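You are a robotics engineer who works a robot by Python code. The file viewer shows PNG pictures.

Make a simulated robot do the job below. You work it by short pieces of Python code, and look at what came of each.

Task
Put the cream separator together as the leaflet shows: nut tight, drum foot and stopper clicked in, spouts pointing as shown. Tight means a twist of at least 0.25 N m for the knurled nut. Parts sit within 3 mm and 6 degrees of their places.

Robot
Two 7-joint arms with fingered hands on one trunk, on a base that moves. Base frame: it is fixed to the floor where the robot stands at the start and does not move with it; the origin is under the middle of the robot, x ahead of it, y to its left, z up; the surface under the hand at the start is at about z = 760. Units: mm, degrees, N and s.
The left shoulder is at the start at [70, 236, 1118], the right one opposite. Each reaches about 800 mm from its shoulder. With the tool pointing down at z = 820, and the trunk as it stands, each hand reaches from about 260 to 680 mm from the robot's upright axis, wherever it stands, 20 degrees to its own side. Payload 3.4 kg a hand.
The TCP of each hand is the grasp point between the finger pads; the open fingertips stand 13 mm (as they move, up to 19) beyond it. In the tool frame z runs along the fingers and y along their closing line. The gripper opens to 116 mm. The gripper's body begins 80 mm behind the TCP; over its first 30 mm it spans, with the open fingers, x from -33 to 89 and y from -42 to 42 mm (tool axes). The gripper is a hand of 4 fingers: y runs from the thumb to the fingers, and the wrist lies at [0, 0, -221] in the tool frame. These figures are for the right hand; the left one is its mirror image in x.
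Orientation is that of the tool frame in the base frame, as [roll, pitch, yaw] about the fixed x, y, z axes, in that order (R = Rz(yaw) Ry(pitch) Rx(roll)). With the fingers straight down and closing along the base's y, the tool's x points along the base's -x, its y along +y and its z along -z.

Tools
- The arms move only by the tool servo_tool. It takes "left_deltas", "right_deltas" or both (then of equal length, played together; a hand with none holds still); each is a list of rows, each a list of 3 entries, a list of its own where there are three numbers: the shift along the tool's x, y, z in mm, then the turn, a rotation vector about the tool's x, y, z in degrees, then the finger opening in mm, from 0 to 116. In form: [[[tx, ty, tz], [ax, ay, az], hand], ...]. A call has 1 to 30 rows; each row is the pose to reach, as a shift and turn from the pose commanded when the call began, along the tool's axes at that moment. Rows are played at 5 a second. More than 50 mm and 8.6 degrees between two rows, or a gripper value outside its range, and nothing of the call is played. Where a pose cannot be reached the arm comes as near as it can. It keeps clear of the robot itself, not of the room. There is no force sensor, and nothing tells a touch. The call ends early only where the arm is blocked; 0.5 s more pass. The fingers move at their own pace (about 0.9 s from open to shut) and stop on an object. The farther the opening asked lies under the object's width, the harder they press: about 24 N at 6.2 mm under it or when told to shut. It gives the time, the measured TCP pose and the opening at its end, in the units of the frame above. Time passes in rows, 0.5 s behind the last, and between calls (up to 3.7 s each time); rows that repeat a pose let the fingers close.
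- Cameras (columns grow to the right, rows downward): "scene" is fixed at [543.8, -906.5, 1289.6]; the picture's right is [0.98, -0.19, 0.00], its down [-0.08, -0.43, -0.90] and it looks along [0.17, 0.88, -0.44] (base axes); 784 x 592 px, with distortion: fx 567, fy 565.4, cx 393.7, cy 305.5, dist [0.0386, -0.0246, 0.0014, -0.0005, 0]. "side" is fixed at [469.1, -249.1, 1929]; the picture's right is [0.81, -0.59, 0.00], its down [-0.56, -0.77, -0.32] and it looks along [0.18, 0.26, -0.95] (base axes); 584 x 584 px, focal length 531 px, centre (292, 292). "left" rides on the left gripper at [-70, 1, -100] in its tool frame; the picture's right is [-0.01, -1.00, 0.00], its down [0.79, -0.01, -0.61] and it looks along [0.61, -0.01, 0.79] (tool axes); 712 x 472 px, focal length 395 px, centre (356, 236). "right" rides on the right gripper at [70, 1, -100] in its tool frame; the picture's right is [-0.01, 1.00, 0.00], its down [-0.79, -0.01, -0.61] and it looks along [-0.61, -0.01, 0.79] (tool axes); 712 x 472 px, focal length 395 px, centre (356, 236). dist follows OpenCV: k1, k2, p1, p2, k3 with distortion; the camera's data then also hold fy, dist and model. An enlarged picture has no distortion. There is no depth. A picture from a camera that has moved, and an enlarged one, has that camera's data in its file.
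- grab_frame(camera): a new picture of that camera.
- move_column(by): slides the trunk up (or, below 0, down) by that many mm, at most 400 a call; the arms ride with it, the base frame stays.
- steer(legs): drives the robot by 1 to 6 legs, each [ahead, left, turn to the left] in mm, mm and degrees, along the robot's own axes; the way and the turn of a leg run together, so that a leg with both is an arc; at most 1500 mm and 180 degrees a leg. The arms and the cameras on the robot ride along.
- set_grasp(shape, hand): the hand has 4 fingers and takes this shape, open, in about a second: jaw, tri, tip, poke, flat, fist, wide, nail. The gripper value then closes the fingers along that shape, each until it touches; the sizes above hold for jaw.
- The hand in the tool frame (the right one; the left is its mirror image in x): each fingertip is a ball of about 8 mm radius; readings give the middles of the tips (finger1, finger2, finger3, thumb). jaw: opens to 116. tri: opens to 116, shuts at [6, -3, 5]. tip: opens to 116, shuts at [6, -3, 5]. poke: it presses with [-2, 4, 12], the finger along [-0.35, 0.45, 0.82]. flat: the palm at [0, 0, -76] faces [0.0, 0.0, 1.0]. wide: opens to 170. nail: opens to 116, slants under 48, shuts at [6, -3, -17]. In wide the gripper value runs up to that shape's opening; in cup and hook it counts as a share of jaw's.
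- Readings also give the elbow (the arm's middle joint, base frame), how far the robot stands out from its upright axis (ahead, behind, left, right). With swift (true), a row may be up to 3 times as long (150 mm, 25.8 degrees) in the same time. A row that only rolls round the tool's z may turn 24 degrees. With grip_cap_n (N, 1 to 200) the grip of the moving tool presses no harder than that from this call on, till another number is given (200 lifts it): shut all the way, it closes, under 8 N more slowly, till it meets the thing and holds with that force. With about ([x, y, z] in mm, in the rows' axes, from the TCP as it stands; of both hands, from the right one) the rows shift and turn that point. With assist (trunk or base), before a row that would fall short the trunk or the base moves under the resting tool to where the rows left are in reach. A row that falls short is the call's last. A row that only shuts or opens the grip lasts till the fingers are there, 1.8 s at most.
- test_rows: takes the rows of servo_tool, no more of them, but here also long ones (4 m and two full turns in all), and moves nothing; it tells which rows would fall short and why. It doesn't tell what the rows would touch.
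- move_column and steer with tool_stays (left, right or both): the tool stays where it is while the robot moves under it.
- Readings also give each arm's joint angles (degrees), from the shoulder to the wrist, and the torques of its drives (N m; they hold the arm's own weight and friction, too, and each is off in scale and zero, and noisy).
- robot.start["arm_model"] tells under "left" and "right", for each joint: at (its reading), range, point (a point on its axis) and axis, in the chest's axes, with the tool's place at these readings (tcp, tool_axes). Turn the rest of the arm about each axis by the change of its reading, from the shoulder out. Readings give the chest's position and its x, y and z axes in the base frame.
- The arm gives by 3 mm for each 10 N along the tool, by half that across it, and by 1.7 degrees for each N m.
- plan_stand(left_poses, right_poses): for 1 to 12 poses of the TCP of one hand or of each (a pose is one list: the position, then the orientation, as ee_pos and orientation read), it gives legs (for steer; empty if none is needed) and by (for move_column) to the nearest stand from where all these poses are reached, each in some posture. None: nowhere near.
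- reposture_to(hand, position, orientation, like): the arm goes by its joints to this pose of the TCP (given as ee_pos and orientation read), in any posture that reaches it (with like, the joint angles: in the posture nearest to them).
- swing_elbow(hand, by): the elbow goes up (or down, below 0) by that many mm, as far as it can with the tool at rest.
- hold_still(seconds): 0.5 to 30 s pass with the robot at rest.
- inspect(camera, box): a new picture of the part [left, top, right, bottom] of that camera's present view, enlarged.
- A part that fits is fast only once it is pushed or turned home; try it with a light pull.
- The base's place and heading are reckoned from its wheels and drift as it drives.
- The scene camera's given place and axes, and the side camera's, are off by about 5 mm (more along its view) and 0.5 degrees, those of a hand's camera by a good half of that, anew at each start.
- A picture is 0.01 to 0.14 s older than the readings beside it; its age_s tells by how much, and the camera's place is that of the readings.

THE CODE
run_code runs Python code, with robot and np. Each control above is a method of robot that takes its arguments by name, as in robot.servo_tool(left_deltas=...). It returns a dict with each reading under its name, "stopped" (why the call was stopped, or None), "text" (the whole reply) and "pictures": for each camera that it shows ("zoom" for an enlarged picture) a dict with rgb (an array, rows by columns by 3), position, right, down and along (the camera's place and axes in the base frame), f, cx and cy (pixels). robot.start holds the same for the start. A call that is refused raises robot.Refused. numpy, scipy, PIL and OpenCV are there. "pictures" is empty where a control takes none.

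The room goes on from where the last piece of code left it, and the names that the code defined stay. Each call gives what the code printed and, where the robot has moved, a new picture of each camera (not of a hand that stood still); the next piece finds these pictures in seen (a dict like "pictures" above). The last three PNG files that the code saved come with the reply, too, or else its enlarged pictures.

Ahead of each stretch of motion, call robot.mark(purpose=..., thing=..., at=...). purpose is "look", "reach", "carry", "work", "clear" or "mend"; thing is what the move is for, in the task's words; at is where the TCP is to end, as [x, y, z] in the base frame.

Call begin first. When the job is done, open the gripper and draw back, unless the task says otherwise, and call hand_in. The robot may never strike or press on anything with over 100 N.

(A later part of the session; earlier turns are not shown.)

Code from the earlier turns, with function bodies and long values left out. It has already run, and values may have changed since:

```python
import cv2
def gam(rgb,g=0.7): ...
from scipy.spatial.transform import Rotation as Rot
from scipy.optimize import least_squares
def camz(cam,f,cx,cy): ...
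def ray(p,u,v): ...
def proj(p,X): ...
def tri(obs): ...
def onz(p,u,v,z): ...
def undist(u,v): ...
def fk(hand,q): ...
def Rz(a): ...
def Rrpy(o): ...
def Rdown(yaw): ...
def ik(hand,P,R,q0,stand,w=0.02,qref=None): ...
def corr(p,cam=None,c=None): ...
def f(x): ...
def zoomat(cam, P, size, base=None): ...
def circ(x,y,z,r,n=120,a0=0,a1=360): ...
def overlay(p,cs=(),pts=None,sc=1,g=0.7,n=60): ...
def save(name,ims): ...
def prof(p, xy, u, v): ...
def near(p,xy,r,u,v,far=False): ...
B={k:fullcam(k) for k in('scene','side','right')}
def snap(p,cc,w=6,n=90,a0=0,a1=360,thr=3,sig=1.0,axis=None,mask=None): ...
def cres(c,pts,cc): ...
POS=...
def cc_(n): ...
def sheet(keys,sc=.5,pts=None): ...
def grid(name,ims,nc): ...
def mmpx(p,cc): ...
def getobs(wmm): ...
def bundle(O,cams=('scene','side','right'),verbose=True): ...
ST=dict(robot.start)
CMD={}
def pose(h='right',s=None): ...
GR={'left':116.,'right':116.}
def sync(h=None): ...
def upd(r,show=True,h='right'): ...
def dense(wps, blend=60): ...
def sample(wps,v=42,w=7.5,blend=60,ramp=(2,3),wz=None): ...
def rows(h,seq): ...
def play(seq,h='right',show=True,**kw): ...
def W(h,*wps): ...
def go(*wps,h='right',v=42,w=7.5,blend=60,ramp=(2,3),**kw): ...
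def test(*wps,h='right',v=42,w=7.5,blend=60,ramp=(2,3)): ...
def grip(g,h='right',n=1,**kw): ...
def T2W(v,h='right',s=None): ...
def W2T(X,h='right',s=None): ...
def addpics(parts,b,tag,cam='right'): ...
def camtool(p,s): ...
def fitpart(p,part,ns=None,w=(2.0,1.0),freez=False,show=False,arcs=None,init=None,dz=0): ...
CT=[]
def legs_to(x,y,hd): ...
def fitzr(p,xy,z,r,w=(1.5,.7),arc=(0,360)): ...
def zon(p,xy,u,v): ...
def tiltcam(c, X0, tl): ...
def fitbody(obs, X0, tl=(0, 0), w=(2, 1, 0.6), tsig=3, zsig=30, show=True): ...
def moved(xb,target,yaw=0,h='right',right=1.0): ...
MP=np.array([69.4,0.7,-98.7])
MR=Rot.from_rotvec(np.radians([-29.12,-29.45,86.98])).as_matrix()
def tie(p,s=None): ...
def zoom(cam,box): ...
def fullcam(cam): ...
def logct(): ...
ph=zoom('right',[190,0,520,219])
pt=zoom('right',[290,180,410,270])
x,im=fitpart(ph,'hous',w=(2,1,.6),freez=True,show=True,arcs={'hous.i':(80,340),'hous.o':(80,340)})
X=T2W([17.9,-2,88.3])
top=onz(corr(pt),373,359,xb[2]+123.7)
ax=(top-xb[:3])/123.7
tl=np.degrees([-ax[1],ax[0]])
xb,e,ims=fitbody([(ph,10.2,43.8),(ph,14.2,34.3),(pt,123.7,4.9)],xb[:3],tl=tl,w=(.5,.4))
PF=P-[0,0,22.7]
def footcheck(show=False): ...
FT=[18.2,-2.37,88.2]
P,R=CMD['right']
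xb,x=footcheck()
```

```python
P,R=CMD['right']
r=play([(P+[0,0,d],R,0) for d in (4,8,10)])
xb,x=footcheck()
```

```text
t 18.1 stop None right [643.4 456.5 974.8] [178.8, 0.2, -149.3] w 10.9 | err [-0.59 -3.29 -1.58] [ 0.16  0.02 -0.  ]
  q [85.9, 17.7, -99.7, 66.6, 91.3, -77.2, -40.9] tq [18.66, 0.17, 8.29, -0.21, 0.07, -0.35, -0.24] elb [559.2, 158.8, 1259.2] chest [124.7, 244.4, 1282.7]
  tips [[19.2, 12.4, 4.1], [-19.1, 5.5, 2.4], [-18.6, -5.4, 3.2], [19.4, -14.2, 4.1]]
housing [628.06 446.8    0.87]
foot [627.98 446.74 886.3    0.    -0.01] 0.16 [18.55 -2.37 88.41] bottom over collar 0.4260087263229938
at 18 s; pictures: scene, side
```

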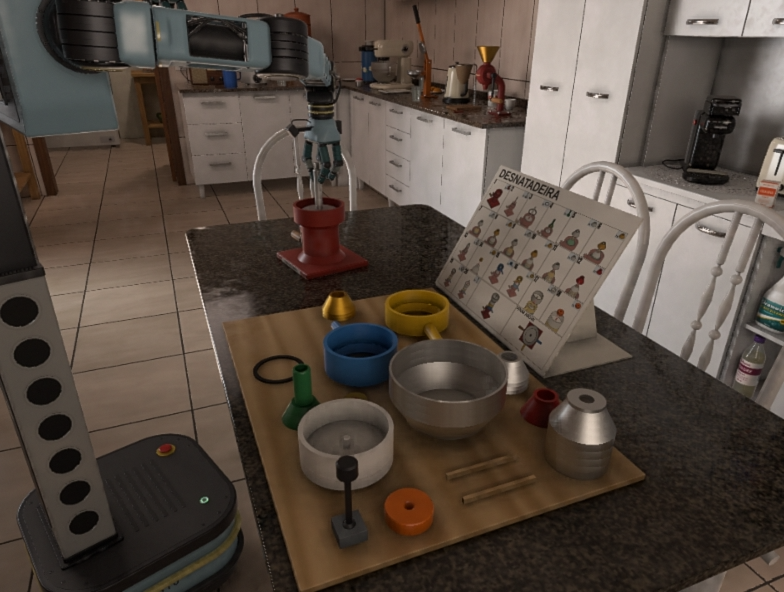

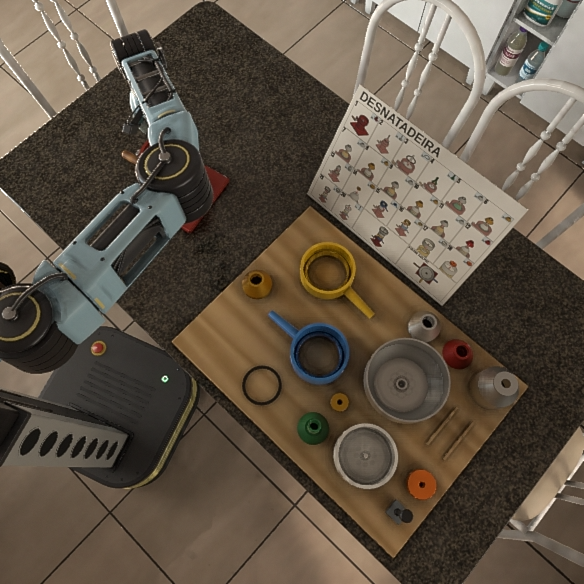

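```python
ZF=885.4
robot.mark(purpose='clear',thing='drum foot',at=[644,458,1035])
r=robot.set_grasp(shape='jaw',hand='right');GR['right']=116.;upd(r)
POSE_LOG=[]
def note_pose(): POSE_LOG.append((ST['time_s'],CMD['right'][0].copy(),CMD['right'][1].copy(),*pose()))
note_pose()
P,R=CMD['right']
wp=[(P+[0,0,70],210,110),((530,20,960),185,96),((513,-66,835),180,96)]
test(*wp,blend=[45,120])
```

```text
t 19.0 stop None right [644.2 457.4 978.6] [178.7, 0.1, -149.2] w 114.2 | err [ 0.21 -2.39  2.22] [0.19 0.16 0.1 ]
  q [86.0, 17.5, -99.5, 66.1, 91.5, -77.5, -41.4] tq [13.89, -1.45, 6.38, -0.62, 0.14, -0.15, -0.29] elb [560.9, 163.9, 1257.0] chest [124.4, 243.2, 1283.3]
  tips [[18.5, 60.6, 6.9], [-19.2, 61.3, 6.1], [-19.1, -61.7, 5.9], [18.8, -61.0, 6.8]]
19 rows
every row is in reach
right fingertips at the last pose, as now bent (base frame): [[493.0, -7.0, 829.0], [531.0, -7.0, 829.0], [531.0, -129.0, 828.0], [493.0, -129.0, 828.0]]
at 19 s; pictures: scene, right, side
```

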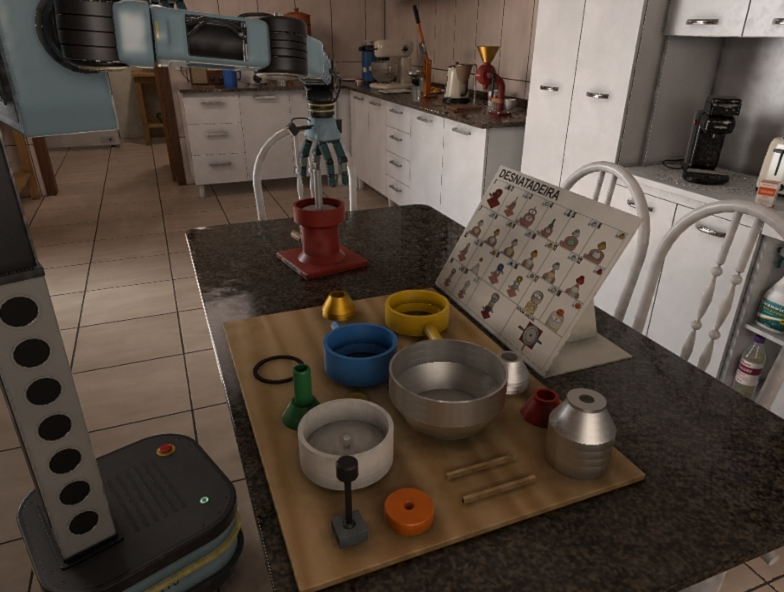

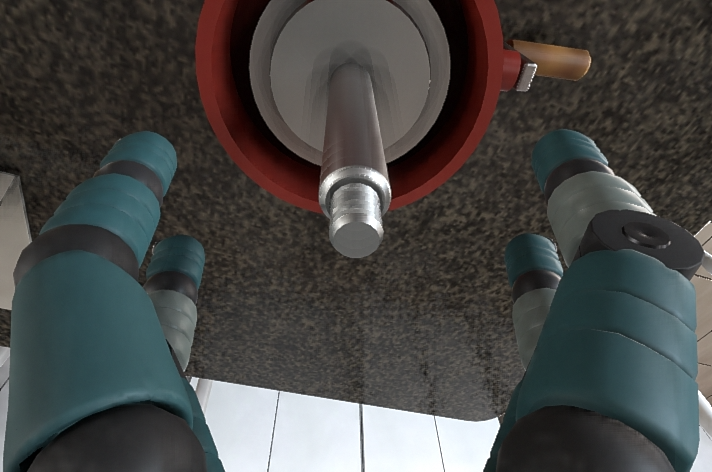

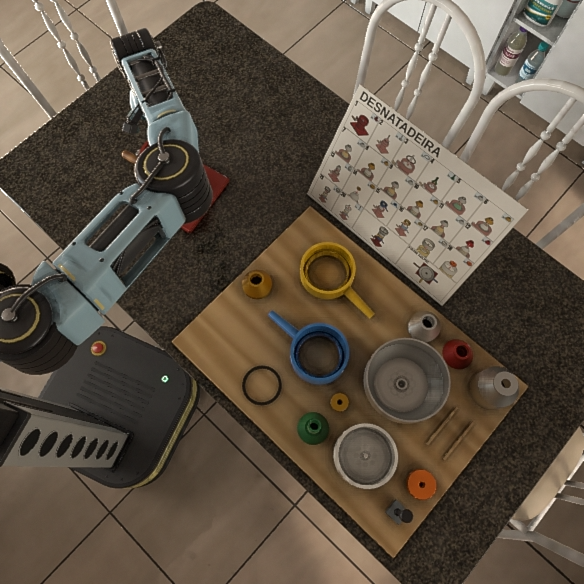

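```python
b=logct()
ph=zoom('right',[170,0,540,245]);pt=zoom('right',[296,185,416,265])
x,im=fitpart(ph,'hous',w=(2,1,.6),freez=True,show=True);print('housing',x)
X=np.r_[x[:2],ZF+x[2]]
xb,e,ims=fitbody([(ph,10.2,43.8),(ph,14.2,34.3)],X,tl=(0,0),w=(1.5,.8,.5),tsig=.3);print(xb)
top=onz(corr(pt),356,(240-185)*472/80,xb[2]+123.7);ax=(top-xb[:3])/123.7;tl=np.degrees([-ax[1],ax[0]])
xb,e,ims=fitbody([(ph,10.2,43.8),(ph,14.2,34.3),(ph,24.8,55.68),(ph,24.8,61.79),(pt,123.7,4.9)],xb[:3],tl=tl,w=(.7,.5,.4));print(xb,e)
CAL=[(ph,pt,dict(ST),CMD['right'])]
save('a.png',ims)
robot.mark(purpose='reach',thing='black ring',at=[513,-66,786])
r=go(*wp,blend=[45,120]);note_pose()
b=logct()
```

```text
cam in tool [ 69.64  -0.64 -97.86]
housing [628.5  448.37   1.76]
[628.41 448.31 887.2    0.02  -0.01]
[628.44 448.34 887.2    0.09   0.  ] 0.23
t 24.1 stop None right [512.4 -69.2 834.6] [179.7, -0.3, -179.8] w 97.7 | err [-0.6 -3.2 -0.4] [0.3 0.3 0.2]
  q [72.3, 111.8, -127.0, 119.3, 64.2, -41.1, -42.7] tq [0.46, 1.8, 4.12, 0.79, -0.01, -0.2, -0.27] elb [362.9, -193.8, 1295.4] chest [123.4, 240.2, 1284.5]
  tips [[19.2, 56.1, 5.1], [-19.4, 55.8, 4.3], [-20.4, -56.8, 4.7], [19.1, -55.8, 4.6]]
  cam in tool [ 70.02   0.36 -98.33]
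at 24 s; pictures: scene, right, side, a.png
```

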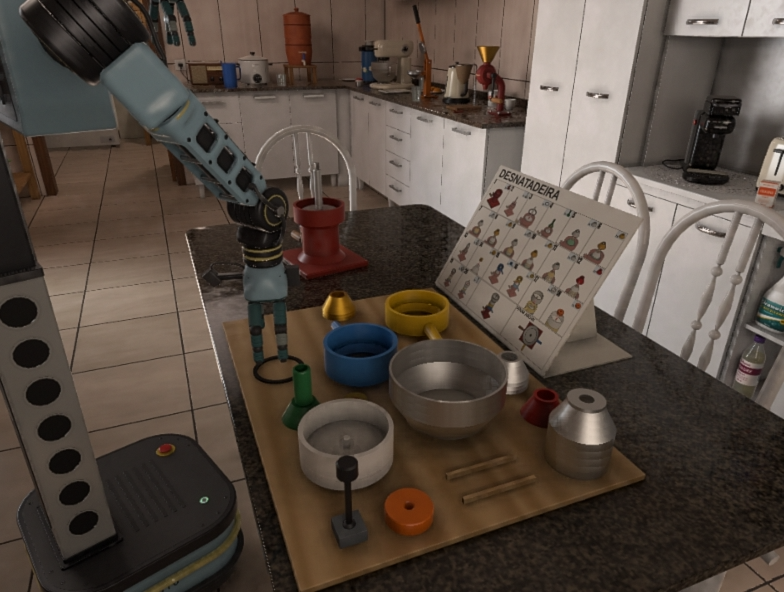

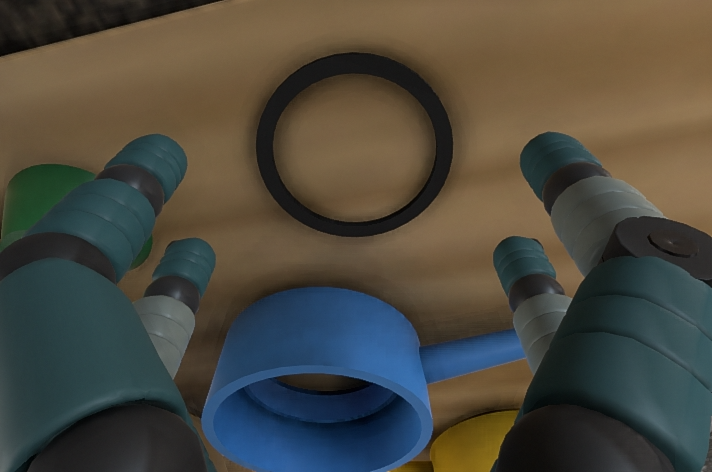

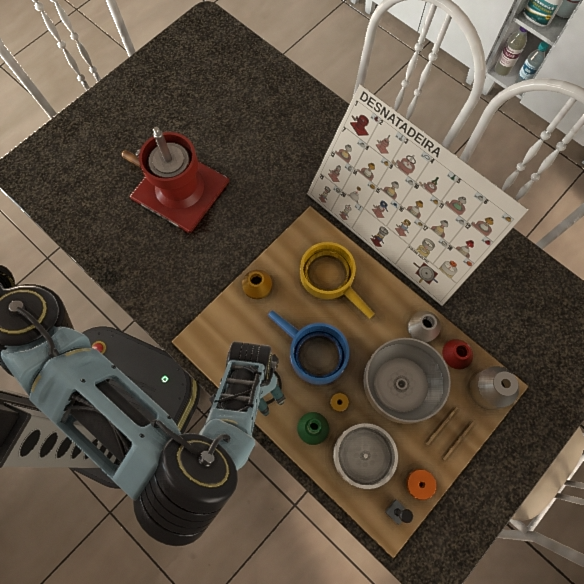

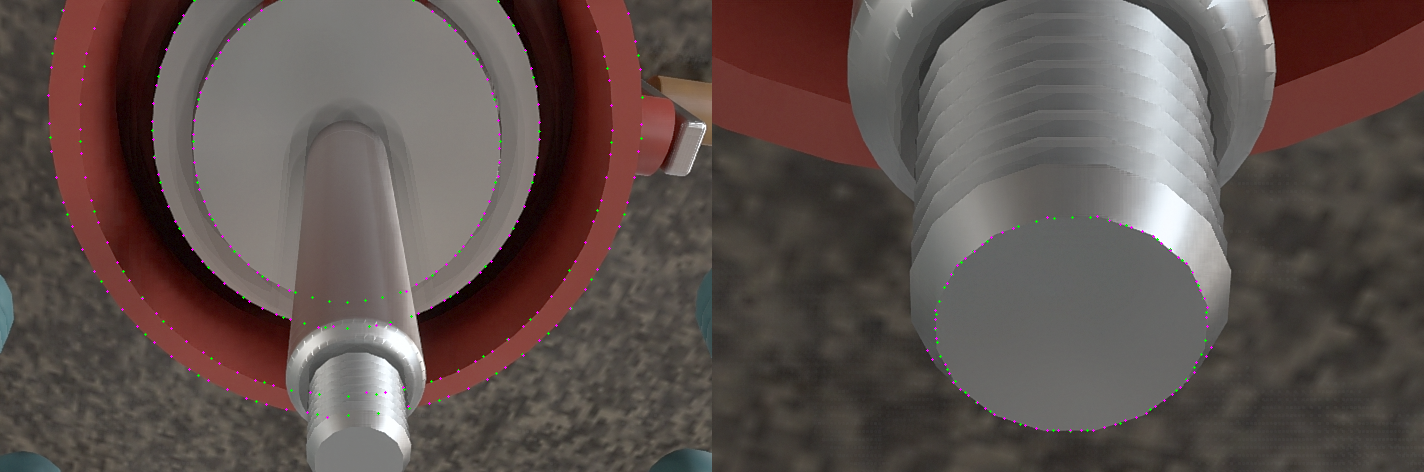

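```python
pr=zoom('right',[205,45,505,244]);c=corr(pr)
X=onz(corr(b),354.5,138,776);print(X)
y=np.array([X[0],X[1],776,43,36,4.])
for wm in (2.5,1.2,.6):
    segs=lambda y:[((y[0],y[1],y[2],y[3]),(-110,110)),((y[0],y[1],y[2]-y[5],y[3]),(145,215)),((y[0],y[1],y[2],y[4]),(135,225)),((y[0],y[1],y[2]-y[5],y[4]),(-100,100))]
    PT=[snap(pr,cc,w=wm/mmpx(pr,cc),n=50,a0=a[0],a1=a[1]) for cc,a in segs(y)]
    s=least_squares(lambda y:np.r_[np.concatenate([cres(c,p,cc) for p,(cc,a) in zip(PT,segs(y))]),30*(y[2]-y[5]-772)],y,loss='cauchy');y=s.x
print(y,np.median(abs(s.fun)),W2T(y[:3]))
pb=zoom('right',[170,280,460,472]);xbl,im=fitpart(pb,'blue',init=np.array(POS['blue'])+y[:2]-POS['ring'],w=(3,2,1,.6),freez=True,show=True);print('blue',xbl,POS['blue'])
save('a.png',[overlay(pr,[cc for cc,a in segs(y)],pts=np.vstack(PT)),im])
```

```text
[510.24 -68.81 776.  ]
[515.03 -68.52 766.69  44.72  36.41  -5.31] 1.1474732113736985 [-2.98  0.32 67.89]
blue [657.19 -89.31  -1.16] [np.float64(652.9613408601697), np.float64(-94.7717810302811)]
at 24 s; pictures: a.png
```

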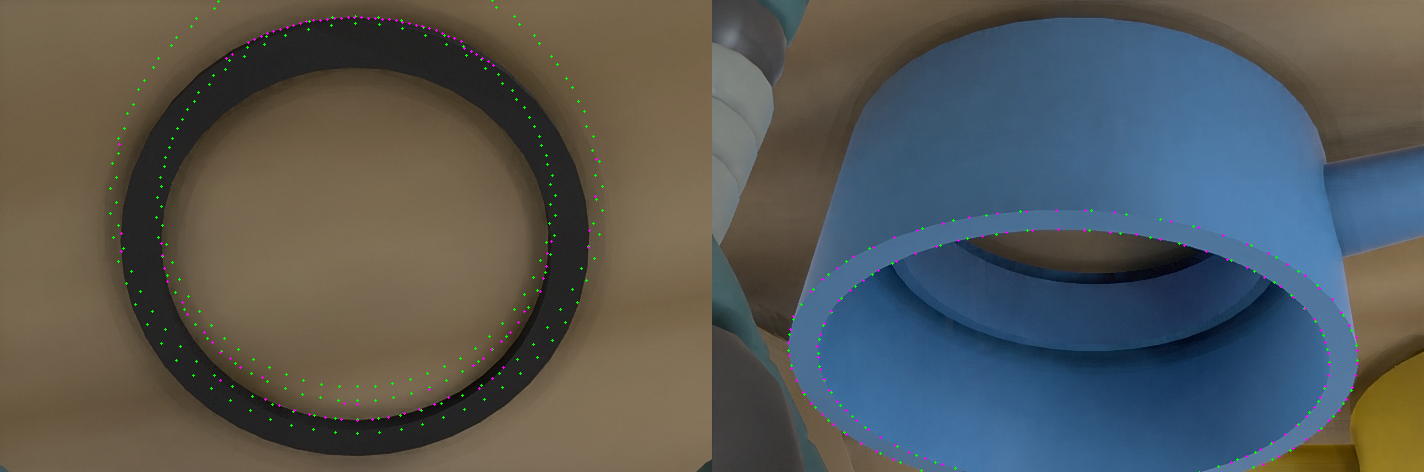

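```python
a1=onz(c,355,68,775);a2=onz(c,355,420,771);print(a1,a2,(a1+a2)/2)
y=np.array([(a1[0]+a2[0])/2,(a1[1]+a2[1])/2,775,43,35.7,4.])
for wm in (1.5,1,.6):
    PT=[snap(pr,cc,w=wm/mmpx(pr,cc),n=50,a0=a[0],a1=a[1]) for cc,a in segs(y)]
    s=least_squares(lambda y:np.r_[np.concatenate([cres(c,p,cc) for p,(cc,a) in zip(PT,segs(y))]),30*(y[2]-y[5]-771)],y,loss='cauchy');y=s.x
print(y,np.median(abs(s.fun)),W2T(y[:3]))
save('a.png',[overlay(pr,[cc for cc,a in segs(y)],pts=np.vstack(PT))])
```

```text
[484.63 -68.64 775.  ] [556.95 -69.02 771.  ] [520.79 -68.83 773.  ]
[520.81 -68.77 774.65  42.89  36.1    3.65] 0.15912272108472494 [-8.72  0.09 59.91]
at 24 s; pictures: a.png
```

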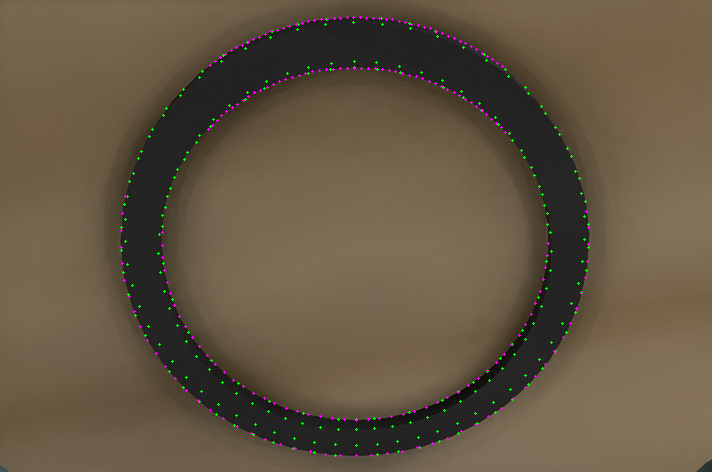

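```python
def rebase(k=.5,h='right'):
    P,R=CMD[h];Pm,Rm=pose(h);e=Rot.from_matrix(Rm@R.T).as_rotvec();CMD[h]=(P+k*(Pm-P),Rot.from_rotvec(k*e).as_matrix()@R)
def tgt(X,h='right'):
    # command position that brings the TCP to X as measured in the present view
    return CMD[h][0]+np.array(X,float)-pose(h)[0]
rebase(.8)
P=tgt([520.8,-68.8,783.6])
robot.mark(purpose='reach',thing='black ring',at=P.round(0).tolist())
r=go((P+[0,0,20],180,92),(P,180,90),v=18,blend=15,ramp=(1,3))
r=grip(0,grip_cap_n=6)
b=logct()
z=zoomat('scene',(516,-72,790),10,B['scene']);save('a.png',[gam(z['rgb'])])
```

```text
t 25.5 stop None right [520.  -69.5 783.9] [179.9, 0.1, 179.8] w 90.3 | err [-0.92 -1.34  0.22] [ 0.1 -0.1 -0.2]
  q [64.0, 97.2, -128.8, 108.9, 60.7, -29.1, -31.2] tq [1.37, 3.27, 3.16, 0.19, -0.05, -0.11, -0.24] elb [426.2, -172.6, 1276.4] chest [123.2, 239.9, 1288.4]
  tips [[18.7, 52.8, 5.4], [-19.3, 53.0, 5.3], [-19.2, -53.0, 5.5], [18.5, -54.0, 4.4]]
t 27.0 stop None right [521.6 -67.5 784.9] [179.9, 0.2, 179.8] w 62.5 | err [0.68 0.66 1.22] [ 0.1 -0.2 -0.2]
  q [64.1, 97.4, -128.7, 109.0, 60.7, -29.3, -31.4] tq [1.63, 3.48, 3.15, 0.69, 0.17, -0.1, -0.29] elb [424.0, -172.4, 1276.7] chest [122.7, 240.1, 1288.5]
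  tips [[18.9, 39.7, 5.3], [-18.7, 40.7, 4.2], [-18.9, -40.6, 4.9], [18.8, -38.7, 4.7]]
  cam in tool [ 70.65   0.13 -99.65]
at 27 s; pictures: scene, right, side, a.png
```

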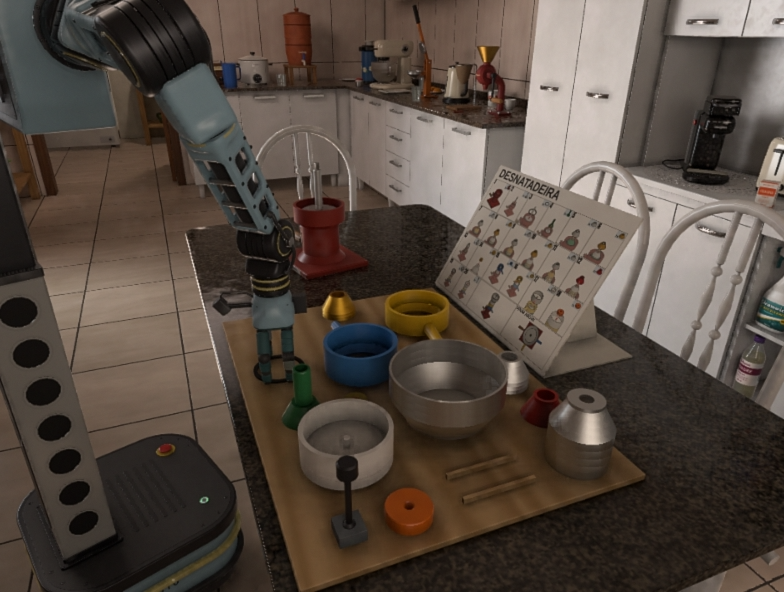

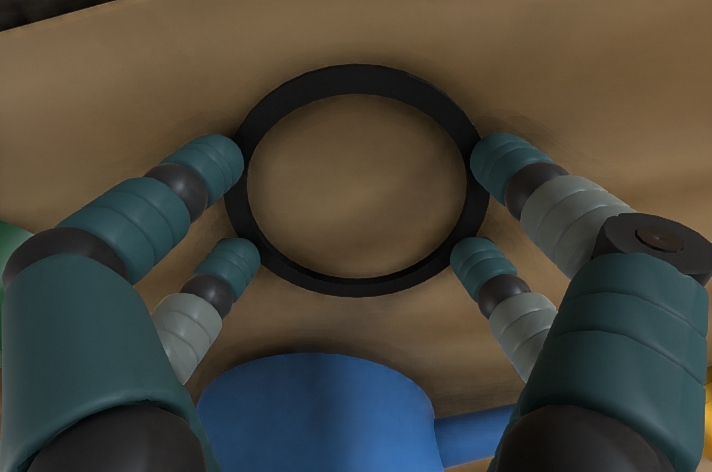

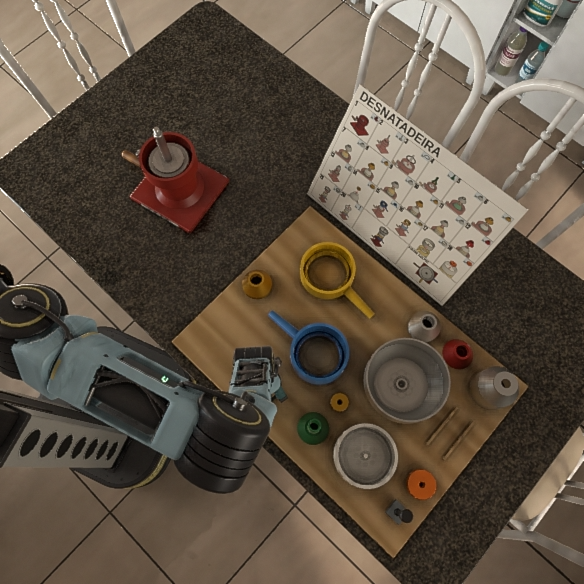

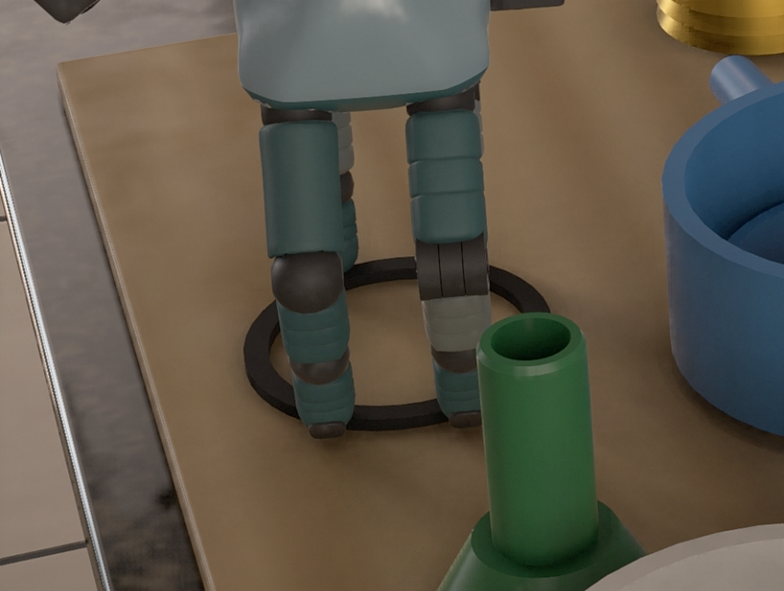

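```python
def fitring(X0,tl=(0,0),box=[195,50,515,262],w=(2,1,.6),tsig=3,yaw=None):
    p=zoom('right',[190,50,570,302]) if box is None else zoom('right',box)
    A=np.degrees(np.arctan2(*(-pose()[1][:2,0])[::-1]))
    o=[(p,3.65,42.9,(A-50,A+50)),(p,0,42.9,(A+145,A+215)),(p,3.65,36.1,(A+130,A+230)),(p,0,36.1,(A-55,A+55)),(p,0,36.1,(A+75,A+100)),(p,0,36.1,(A-100,A-75))]
    return fitbody(o,X0,tl,w=w,tsig=tsig)
xb,e,ims=fitring(T2W([0,0,13]),box=None,tsig=.5);print(xb,e,W2T(xb[:3]))
z1=zoom('right',[170,110,290,190]);z2=zoom('right',[430,110,550,190]);z3=zoom('right',[180,220,300,300])
grid('a.png',ims+[gam(z['rgb'],.5) for z in (z1,z2,z3)],2)
z=zoomat('side',(516,-72,790),10,B['side']);save('b.png',[gam(z['rgb'])])
```

```text
[522.1  -66.54 771.31  -0.08  -0.01] 0.14 [-0.45  0.94 13.59]
at 27 s; pictures: a.png, b.png
```

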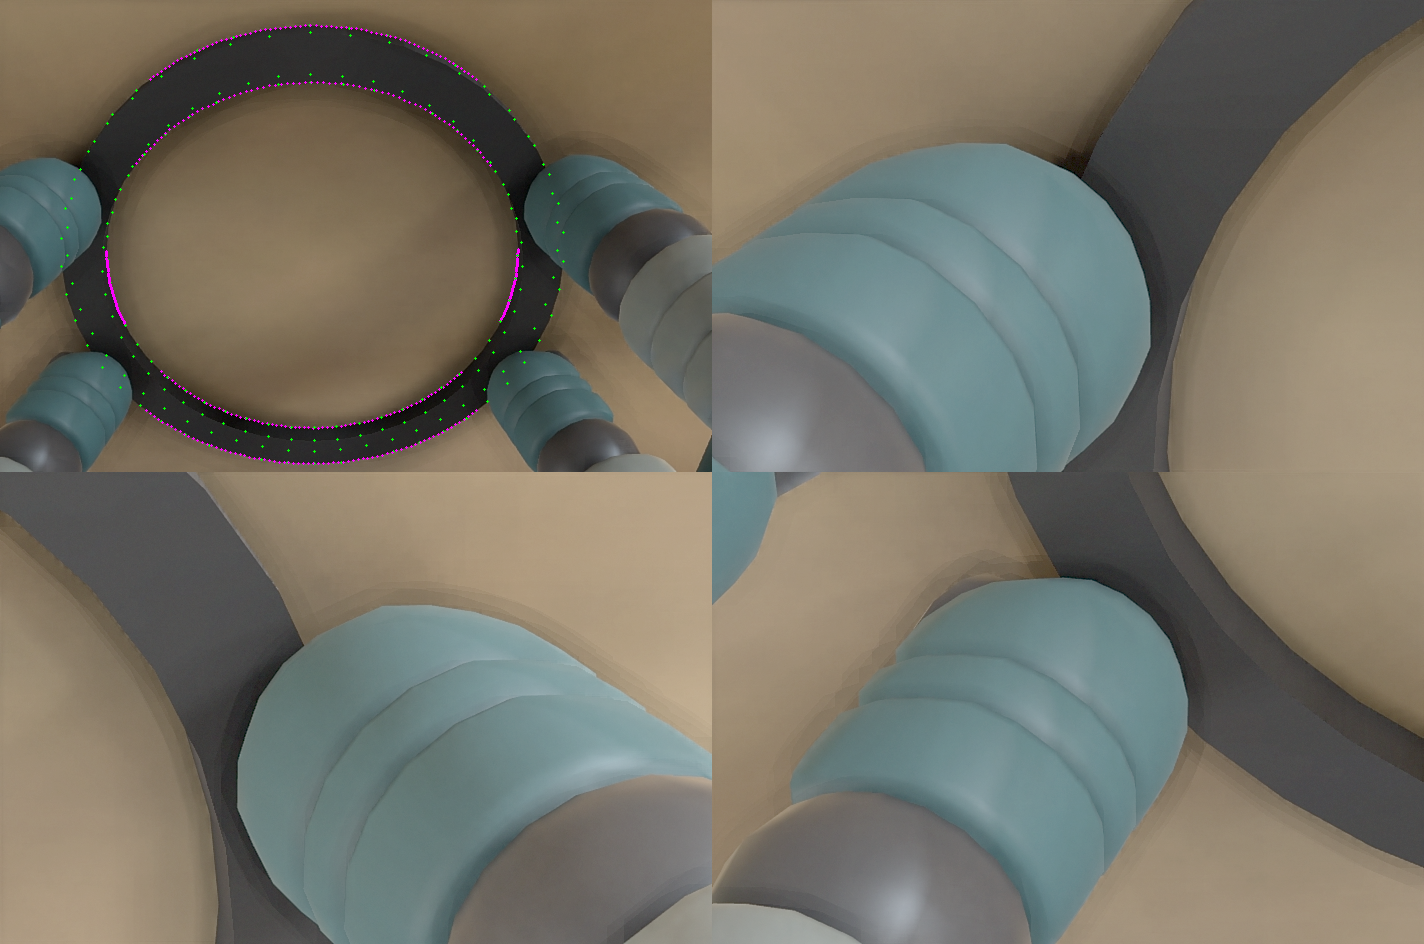

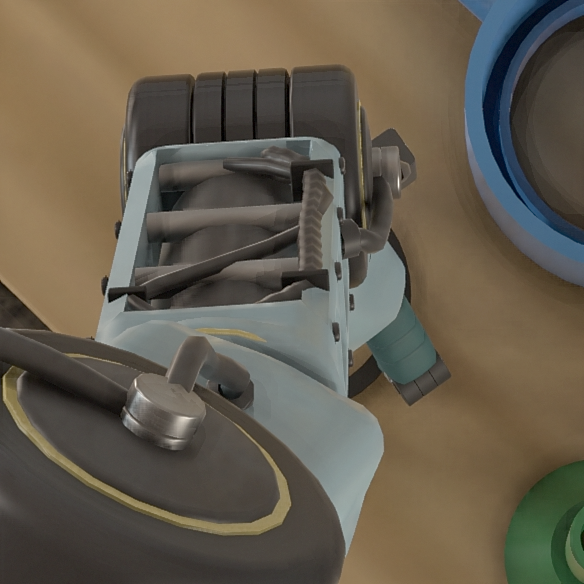

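```python
P,R=CMD['right']
robot.mark(purpose='carry',thing='black ring',at=[628,448,940])
r=play([(P+[0,0,d],R,0) for d in (4,10,18)])
try:
    xb,e,ims=fitring(T2W([-.45,.94,13.6]),box=None);print(xb,e,W2T(xb[:3]));save('a.png',ims)
except Exception as ex: print(ex)
```

```text
t 28.1 stop None right [520.8 -68.  800.7] [179.9, 0.2, 179.8] w 56.1 | err [-0.12  0.16 -0.98] [ 0.1 -0.2 -0.2]
  q [64.2, 101.3, -126.0, 112.3, 62.0, -32.4, -34.3] tq [0.73, 4.28, 3.63, 0.97, 0.13, -0.22, -0.33] elb [411.1, -177.0, 1285.4] chest [122.9, 239.9, 1288.4]
  tips [[19.0, 36.0, 4.3], [-18.4, 37.3, 5.0], [-19.3, -36.0, 5.4], [19.0, -35.8, 4.5]]
[521.39 -67.51 785.87  -0.06   0.05] 0.13 [-0.53  0.46 14.83]
at 28 s; pictures: scene, right, side, a.png
```

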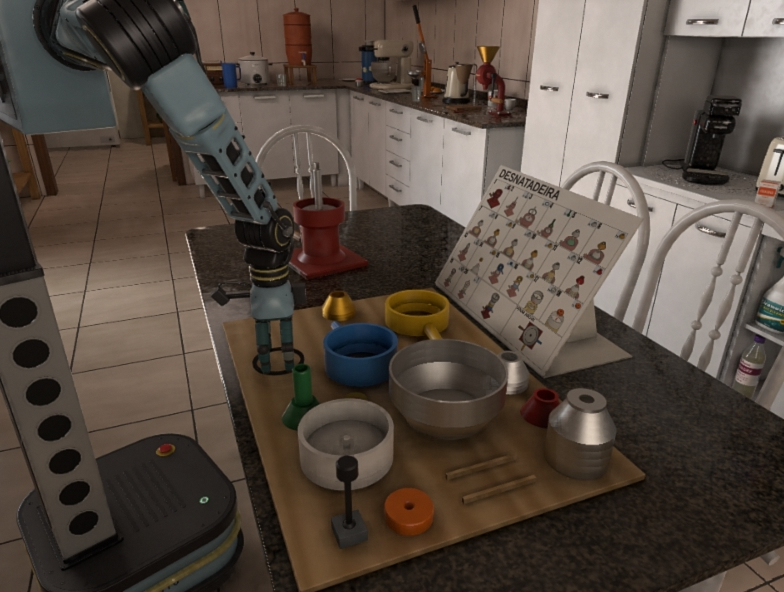

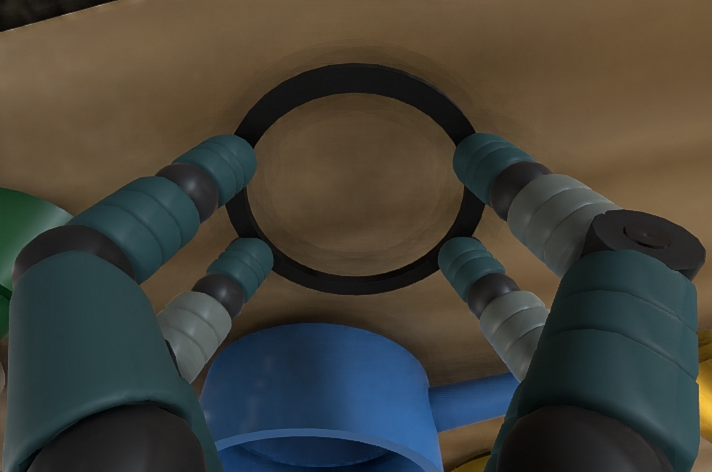

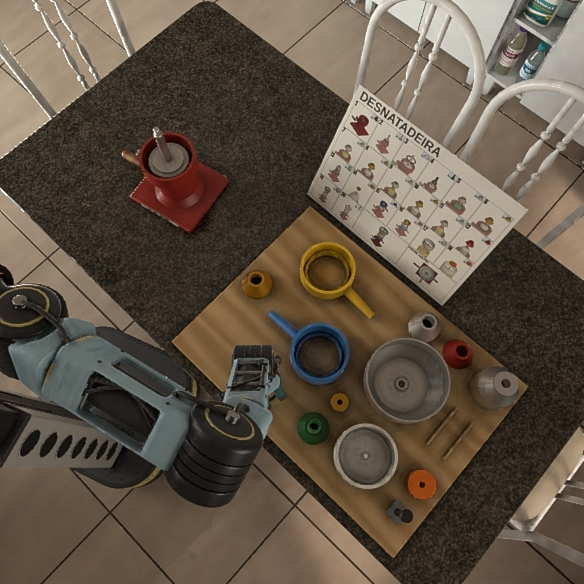

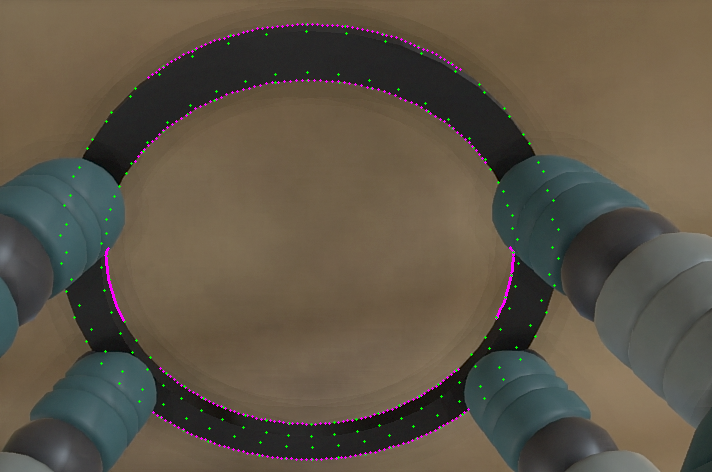

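```python
z=zoomat('scene',(516,-72,800),10,B['scene'])
im=cv2.resize(gam(z['rgb'],.55)[200:480,200:600],None,fx=3,fy=3,interpolation=cv2.INTER_CUBIC);save('a.png',im)
r=upd(robot.hold_still(seconds=1.0))
xb,e,ims=fitring(T2W([-.5,.5,14.8]),box=None);print(xb,e,W2T(xb[:3]))
```

```text
t 29.1 stop None right [520.8 -68.1 800.8] [179.9, 0.2, 179.8] w 56.1 | err [-0.12  0.06 -0.88] [ 0.1 -0.2 -0.2]
  q [64.2, 101.3, -125.9, 112.3, 62.0, -32.4, -34.4] tq [1.57, 3.71, 3.98, 0.59, -0.02, -0.18, -0.25] elb [411.1, -177.0, 1285.4] chest [123.1, 239.9, 1288.4]
  tips [[19.0, 36.0, 4.3], [-18.4, 37.3, 5.0], [-19.3, -36.0, 5.4], [19.0, -35.8, 4.5]]
[521.39 -67.61 785.97  -0.06   0.05] 0.13 [-0.53  0.46 14.84]
at 29 s; pictures: scene, side, a.png
```

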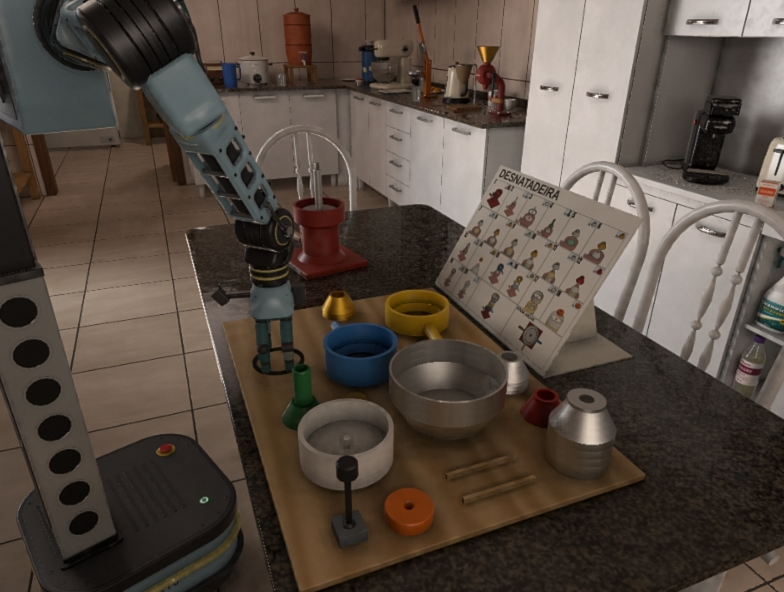

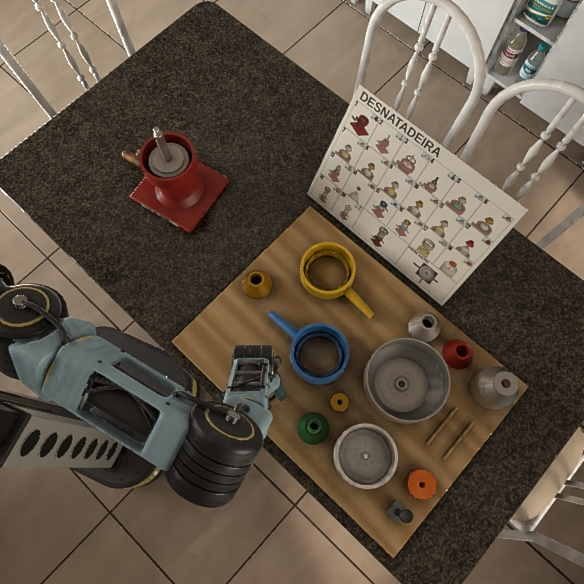

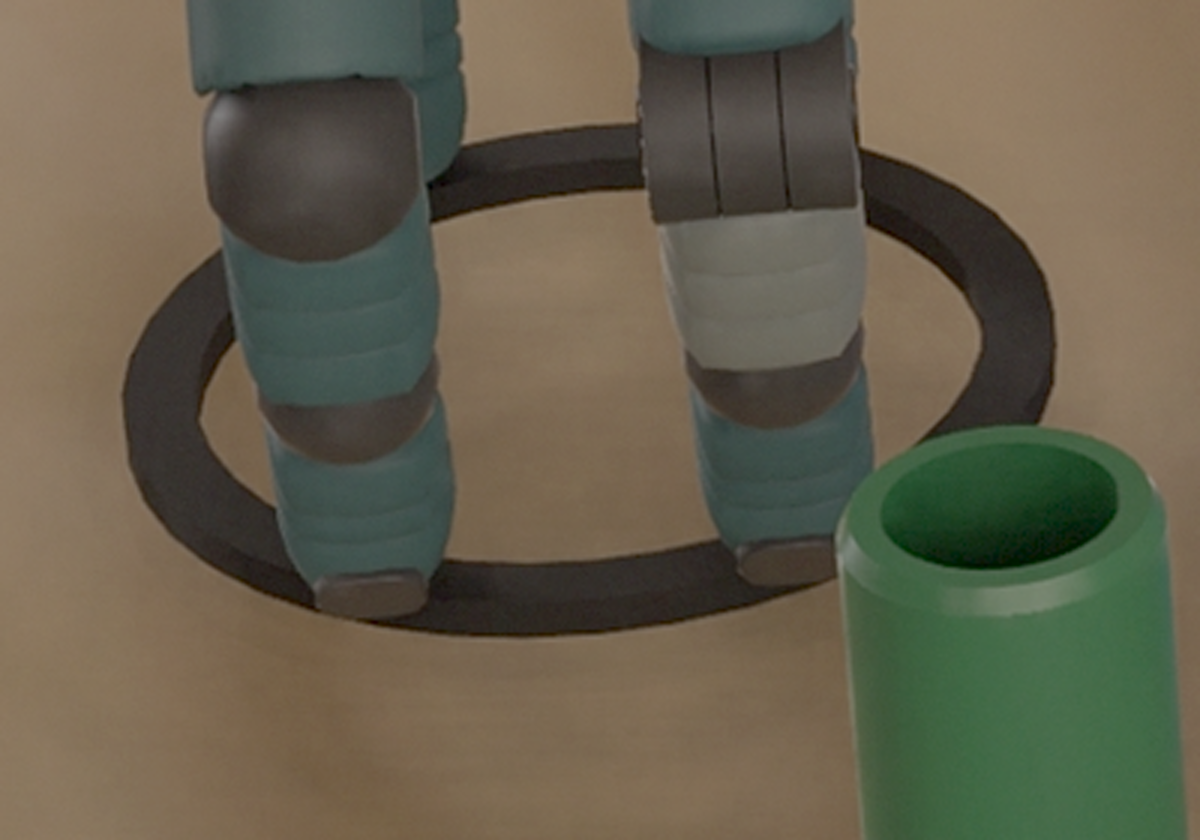

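```python
rebase(.3)
HX=np.array([628.3,448.0])
P,R=CMD['right']
wp=[((P[0],P[1],900),180,0),((600,330,1048),205,0),((*HX,1048),210,0),((*HX,965),210,0)]
seq=sample(W('right',*wp),v=34,blend=[90,80,28],ramp=(4,4));print(len(seq));print(np.array([s[0] for s in seq])[-10:])
r=play(seq);note_pose()
b=logct()
```

```text
25
[[ 592.65  292.25 1032.59]
 [ 599.29  323.63 1040.58]
 [ 606.4   355.75 1045.97]
 [ 614.01  388.41 1048.  ]
 [ 621.79  420.86 1048.  ]
 [ 627.93  446.47 1031.7 ]
 [ 628.3   448.   1005.05]
 [ 628.3   448.    984.92]
 [ 628.3   448.    971.64]
 [ 628.3   448.    965.  ]]
t 35.3 stop None right [627.6 448.  965.1] [-179.8, -0.1, -150.2] w 55.7 | err [-0.7  0.   0.1] [-0.22 -0.01 -0.2 ]
  q [76.1, 19.4, -86.7, 70.9, 77.8, -84.5, -37.4] tq [14.08, -0.32, 6.37, 1.08, 0.07, -0.21, -0.29] elb [560.4, 153.2, 1219.6] chest [124.3, 243.5, 1285.8]
  tips [[19.0, 36.0, 4.3], [-18.4, 37.3, 5.0], [-19.3, -36.0, 5.4], [19.0, -35.8, 4.5]]
  cam in tool [ 70.43  -1.48 -99.17]
at 35 s; pictures: scene, right, side
```

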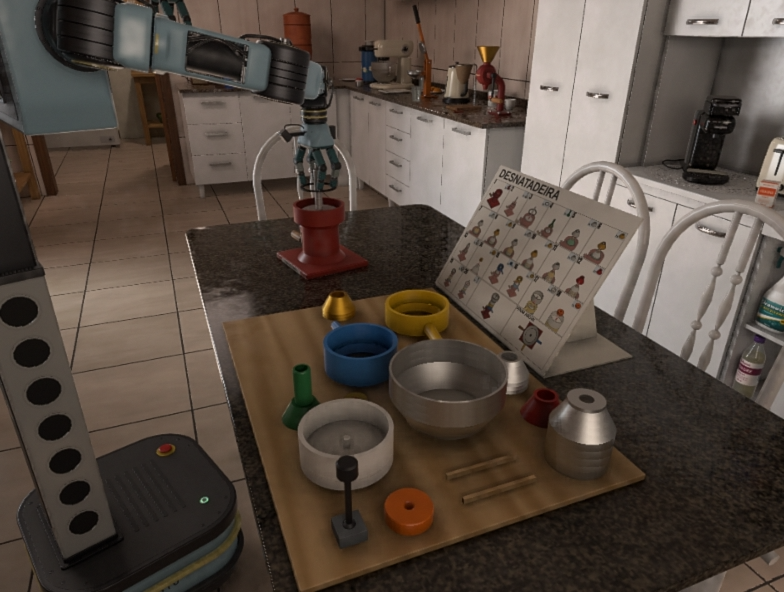

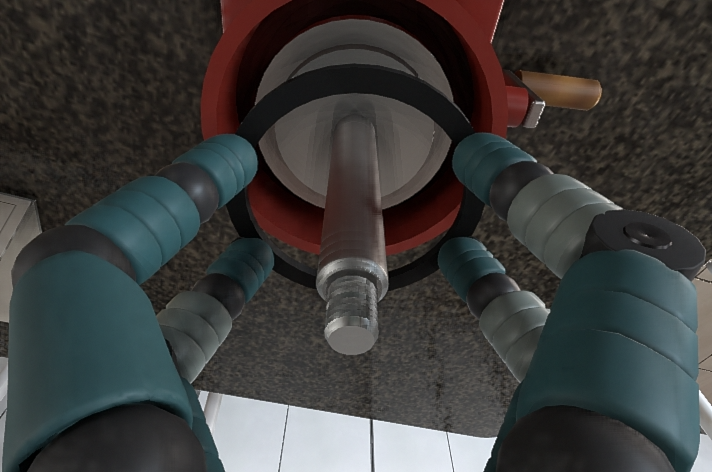

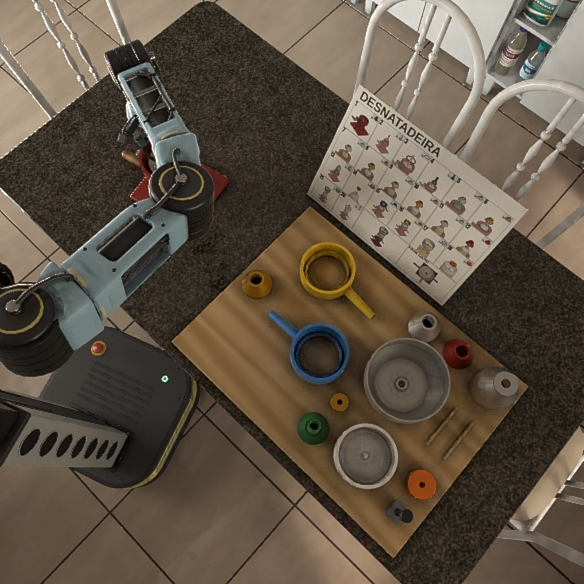

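```python
def camaz(): return np.degrees(np.arctan2(*(-pose()[1][:2,0])[::-1]))
def zbox(X,hw=60,cam='right',b=None):
    b=b or fullcam(cam);u,v=proj(corr(b),X);hh=hw*472/712;u=np.clip(u,hw,712-hw);v=np.clip(v,hh,472-hh);return zoom(cam,[u-hw,v-hh,u+hw,v+hh])
ph=zoom('right',[170,0,540,245]);A=camaz()
o=[(ph,10.2,43.8,(A+110,A+250)),(ph,10.2,43.8,(A-60,A+60)),(ph,24.8,55.68,(A+100,A+260)),(ph,24.8,61.79,(A-35,A+35))]
xf,e,ims=fitbody(o,[*HX,ZF+1],w=(2.5,1.5,.8,.5),tsig=.1);print(xf,e)
pt=zbox(xf[:3]+[0,0,123.7],b=b)
xf,e,ims=fitbody(o+[(pt,123.7,4.9)],xf[:3],w=(.7,.5,.4),tsig=1);print(xf,e,W2T(xf[:3]+[0,0,123.7]))
p=zoom('right',[190,50,570,302])
o=[(p,0,42.9,(A+145,A+215)),(p,3.65,36.1,(A+130,A+230)),(p,0,36.1,(A+20,A+50)),(p,0,36.1,(A-50,A-20)),(p,0,36.1,(A+75,A+100)),(p,0,36.1,(A-100,A-75))]
xr,e,im2=fitbody(o,T2W([-.53,.46,14.84]),w=(.8,.5),tsig=.5);print(xr,e,W2T(xr[:3]))
z=zoomat('scene',(630,441,980),10,B['scene'])
grid('a.png',ims+im2+[gam(z['rgb'])[60:532,:712]],2)
```

```text
[626.83 447.4  886.44  -0.     0.01] 0.17
[626.82 447.4  886.47   0.02   0.04] 0.23 [  1.05  -0.29 -45.07]
[628.08 448.8  949.68  -0.46   0.25] 0.17 [-0.84  0.51 15.42]
at 35 s; pictures: a.png
```

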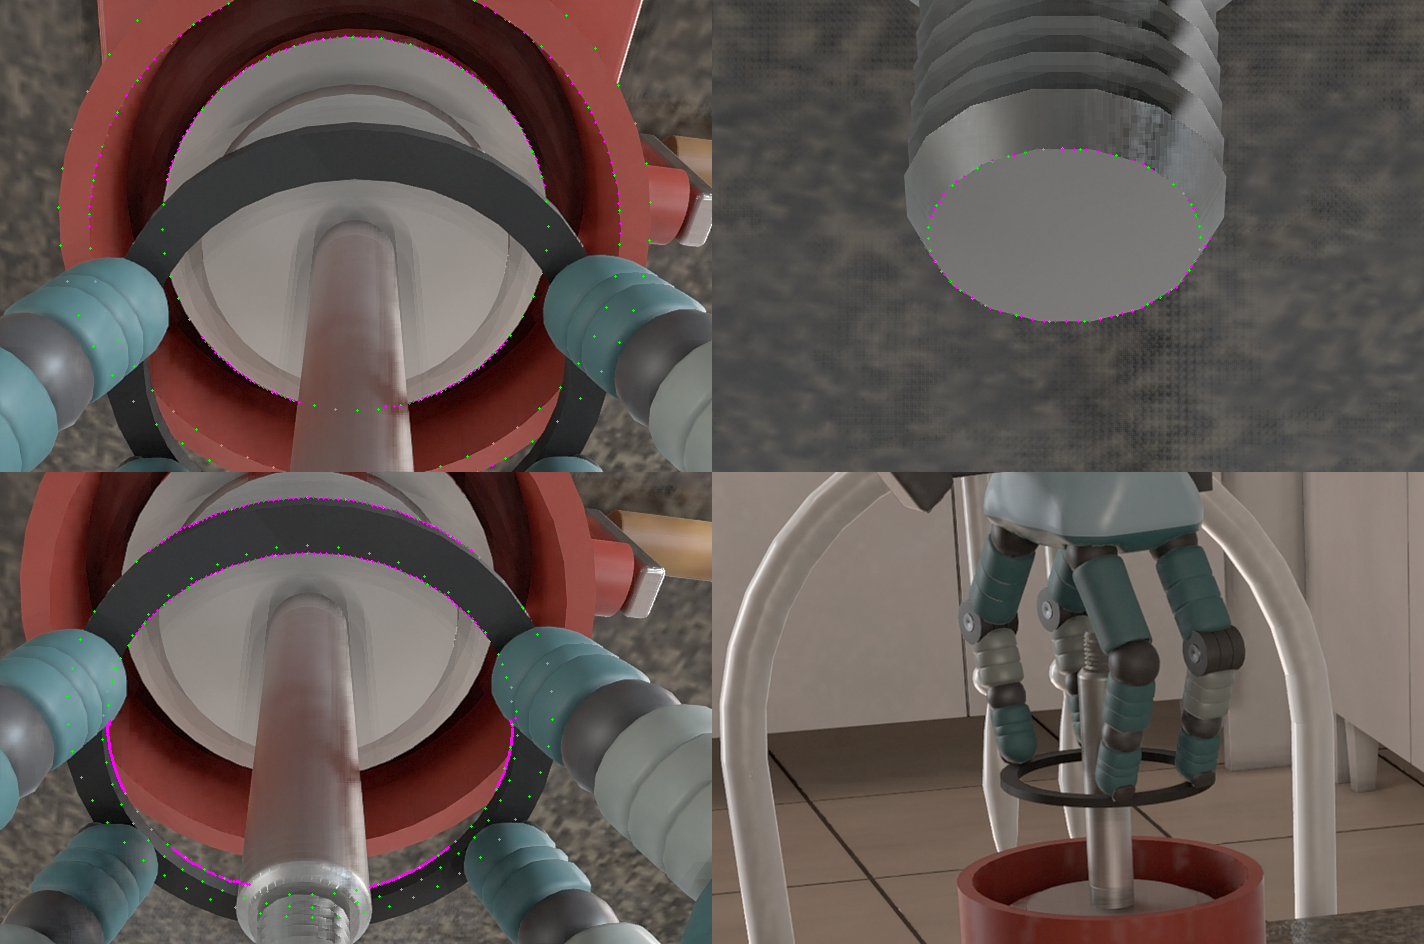

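```python
P,R=CMD['right'];P2=P+[-1.2,-1.35,-29]
r=go((P2+[0,0,12],R,0),(P2,R,0),v=10,blend=8,ramp=(1,2))
ph=zoom('right',[150,0,560,272])
o=[(ph,10.2,43.8,(A+150,A+210)),(ph,10.2,43.8,(A-60,A+60)),(ph,14.2,34.3,(A-70,A+70)),(ph,24.8,55.68,(A+110,A+250)),(ph,24.8,61.79,(A+110,A+250))]
xf2,e,ims=fitbody(o,xf[:3],w=(2,1.2,.8,.5),tsig=.1);print(xf2,e,W2T(xf2[:3]+[0,0,123.7]))
p=zoom('right',[190,50,570,302])
o=[(p,0,42.9,(A+145,A+215)),(p,3.65,36.1,(A+130,A+230)),(p,0,36.1,(A+20,A+50)),(p,0,36.1,(A-50,A-20)),(p,0,36.1,(A+75,A+100)),(p,0,36.1,(A-100,A-75))]
xr,e,im2=fitbody(o,T2W([-.84,.5,15.4]),w=(.8,.5),tsig=.5);print(xr,e,W2T(xr[:3]))
save('a.png',ims+im2)
```

```text
t 36.7 stop None right [627.4 445.9 934.4] [-179.8, -0.1, -150.1] w 55.7 | err [ 0.3  -0.75 -1.6 ] [-0.22 -0.01 -0.1 ]
  q [73.2, 18.6, -87.6, 68.9, 76.0, -81.6, -38.1] tq [13.64, -1.26, 6.22, 0.88, -0.02, -0.05, -0.27] elb [553.0, 152.8, 1212.5] chest [124.3, 243.5, 1285.8]
  tips [[19.0, 36.0, 4.3], [-18.4, 37.3, 5.0], [-19.3, -36.0, 5.4], [19.0, -35.8, 4.5]]
[628.21 446.8  884.89   0.01   0.01] 0.22 [ -1.02   0.11 -74.19]
[627.99 446.76 918.73  -0.3    0.04] 0.21 [-0.97  0.51 15.67]
at 37 s; pictures: scene, right, side, a.png
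```

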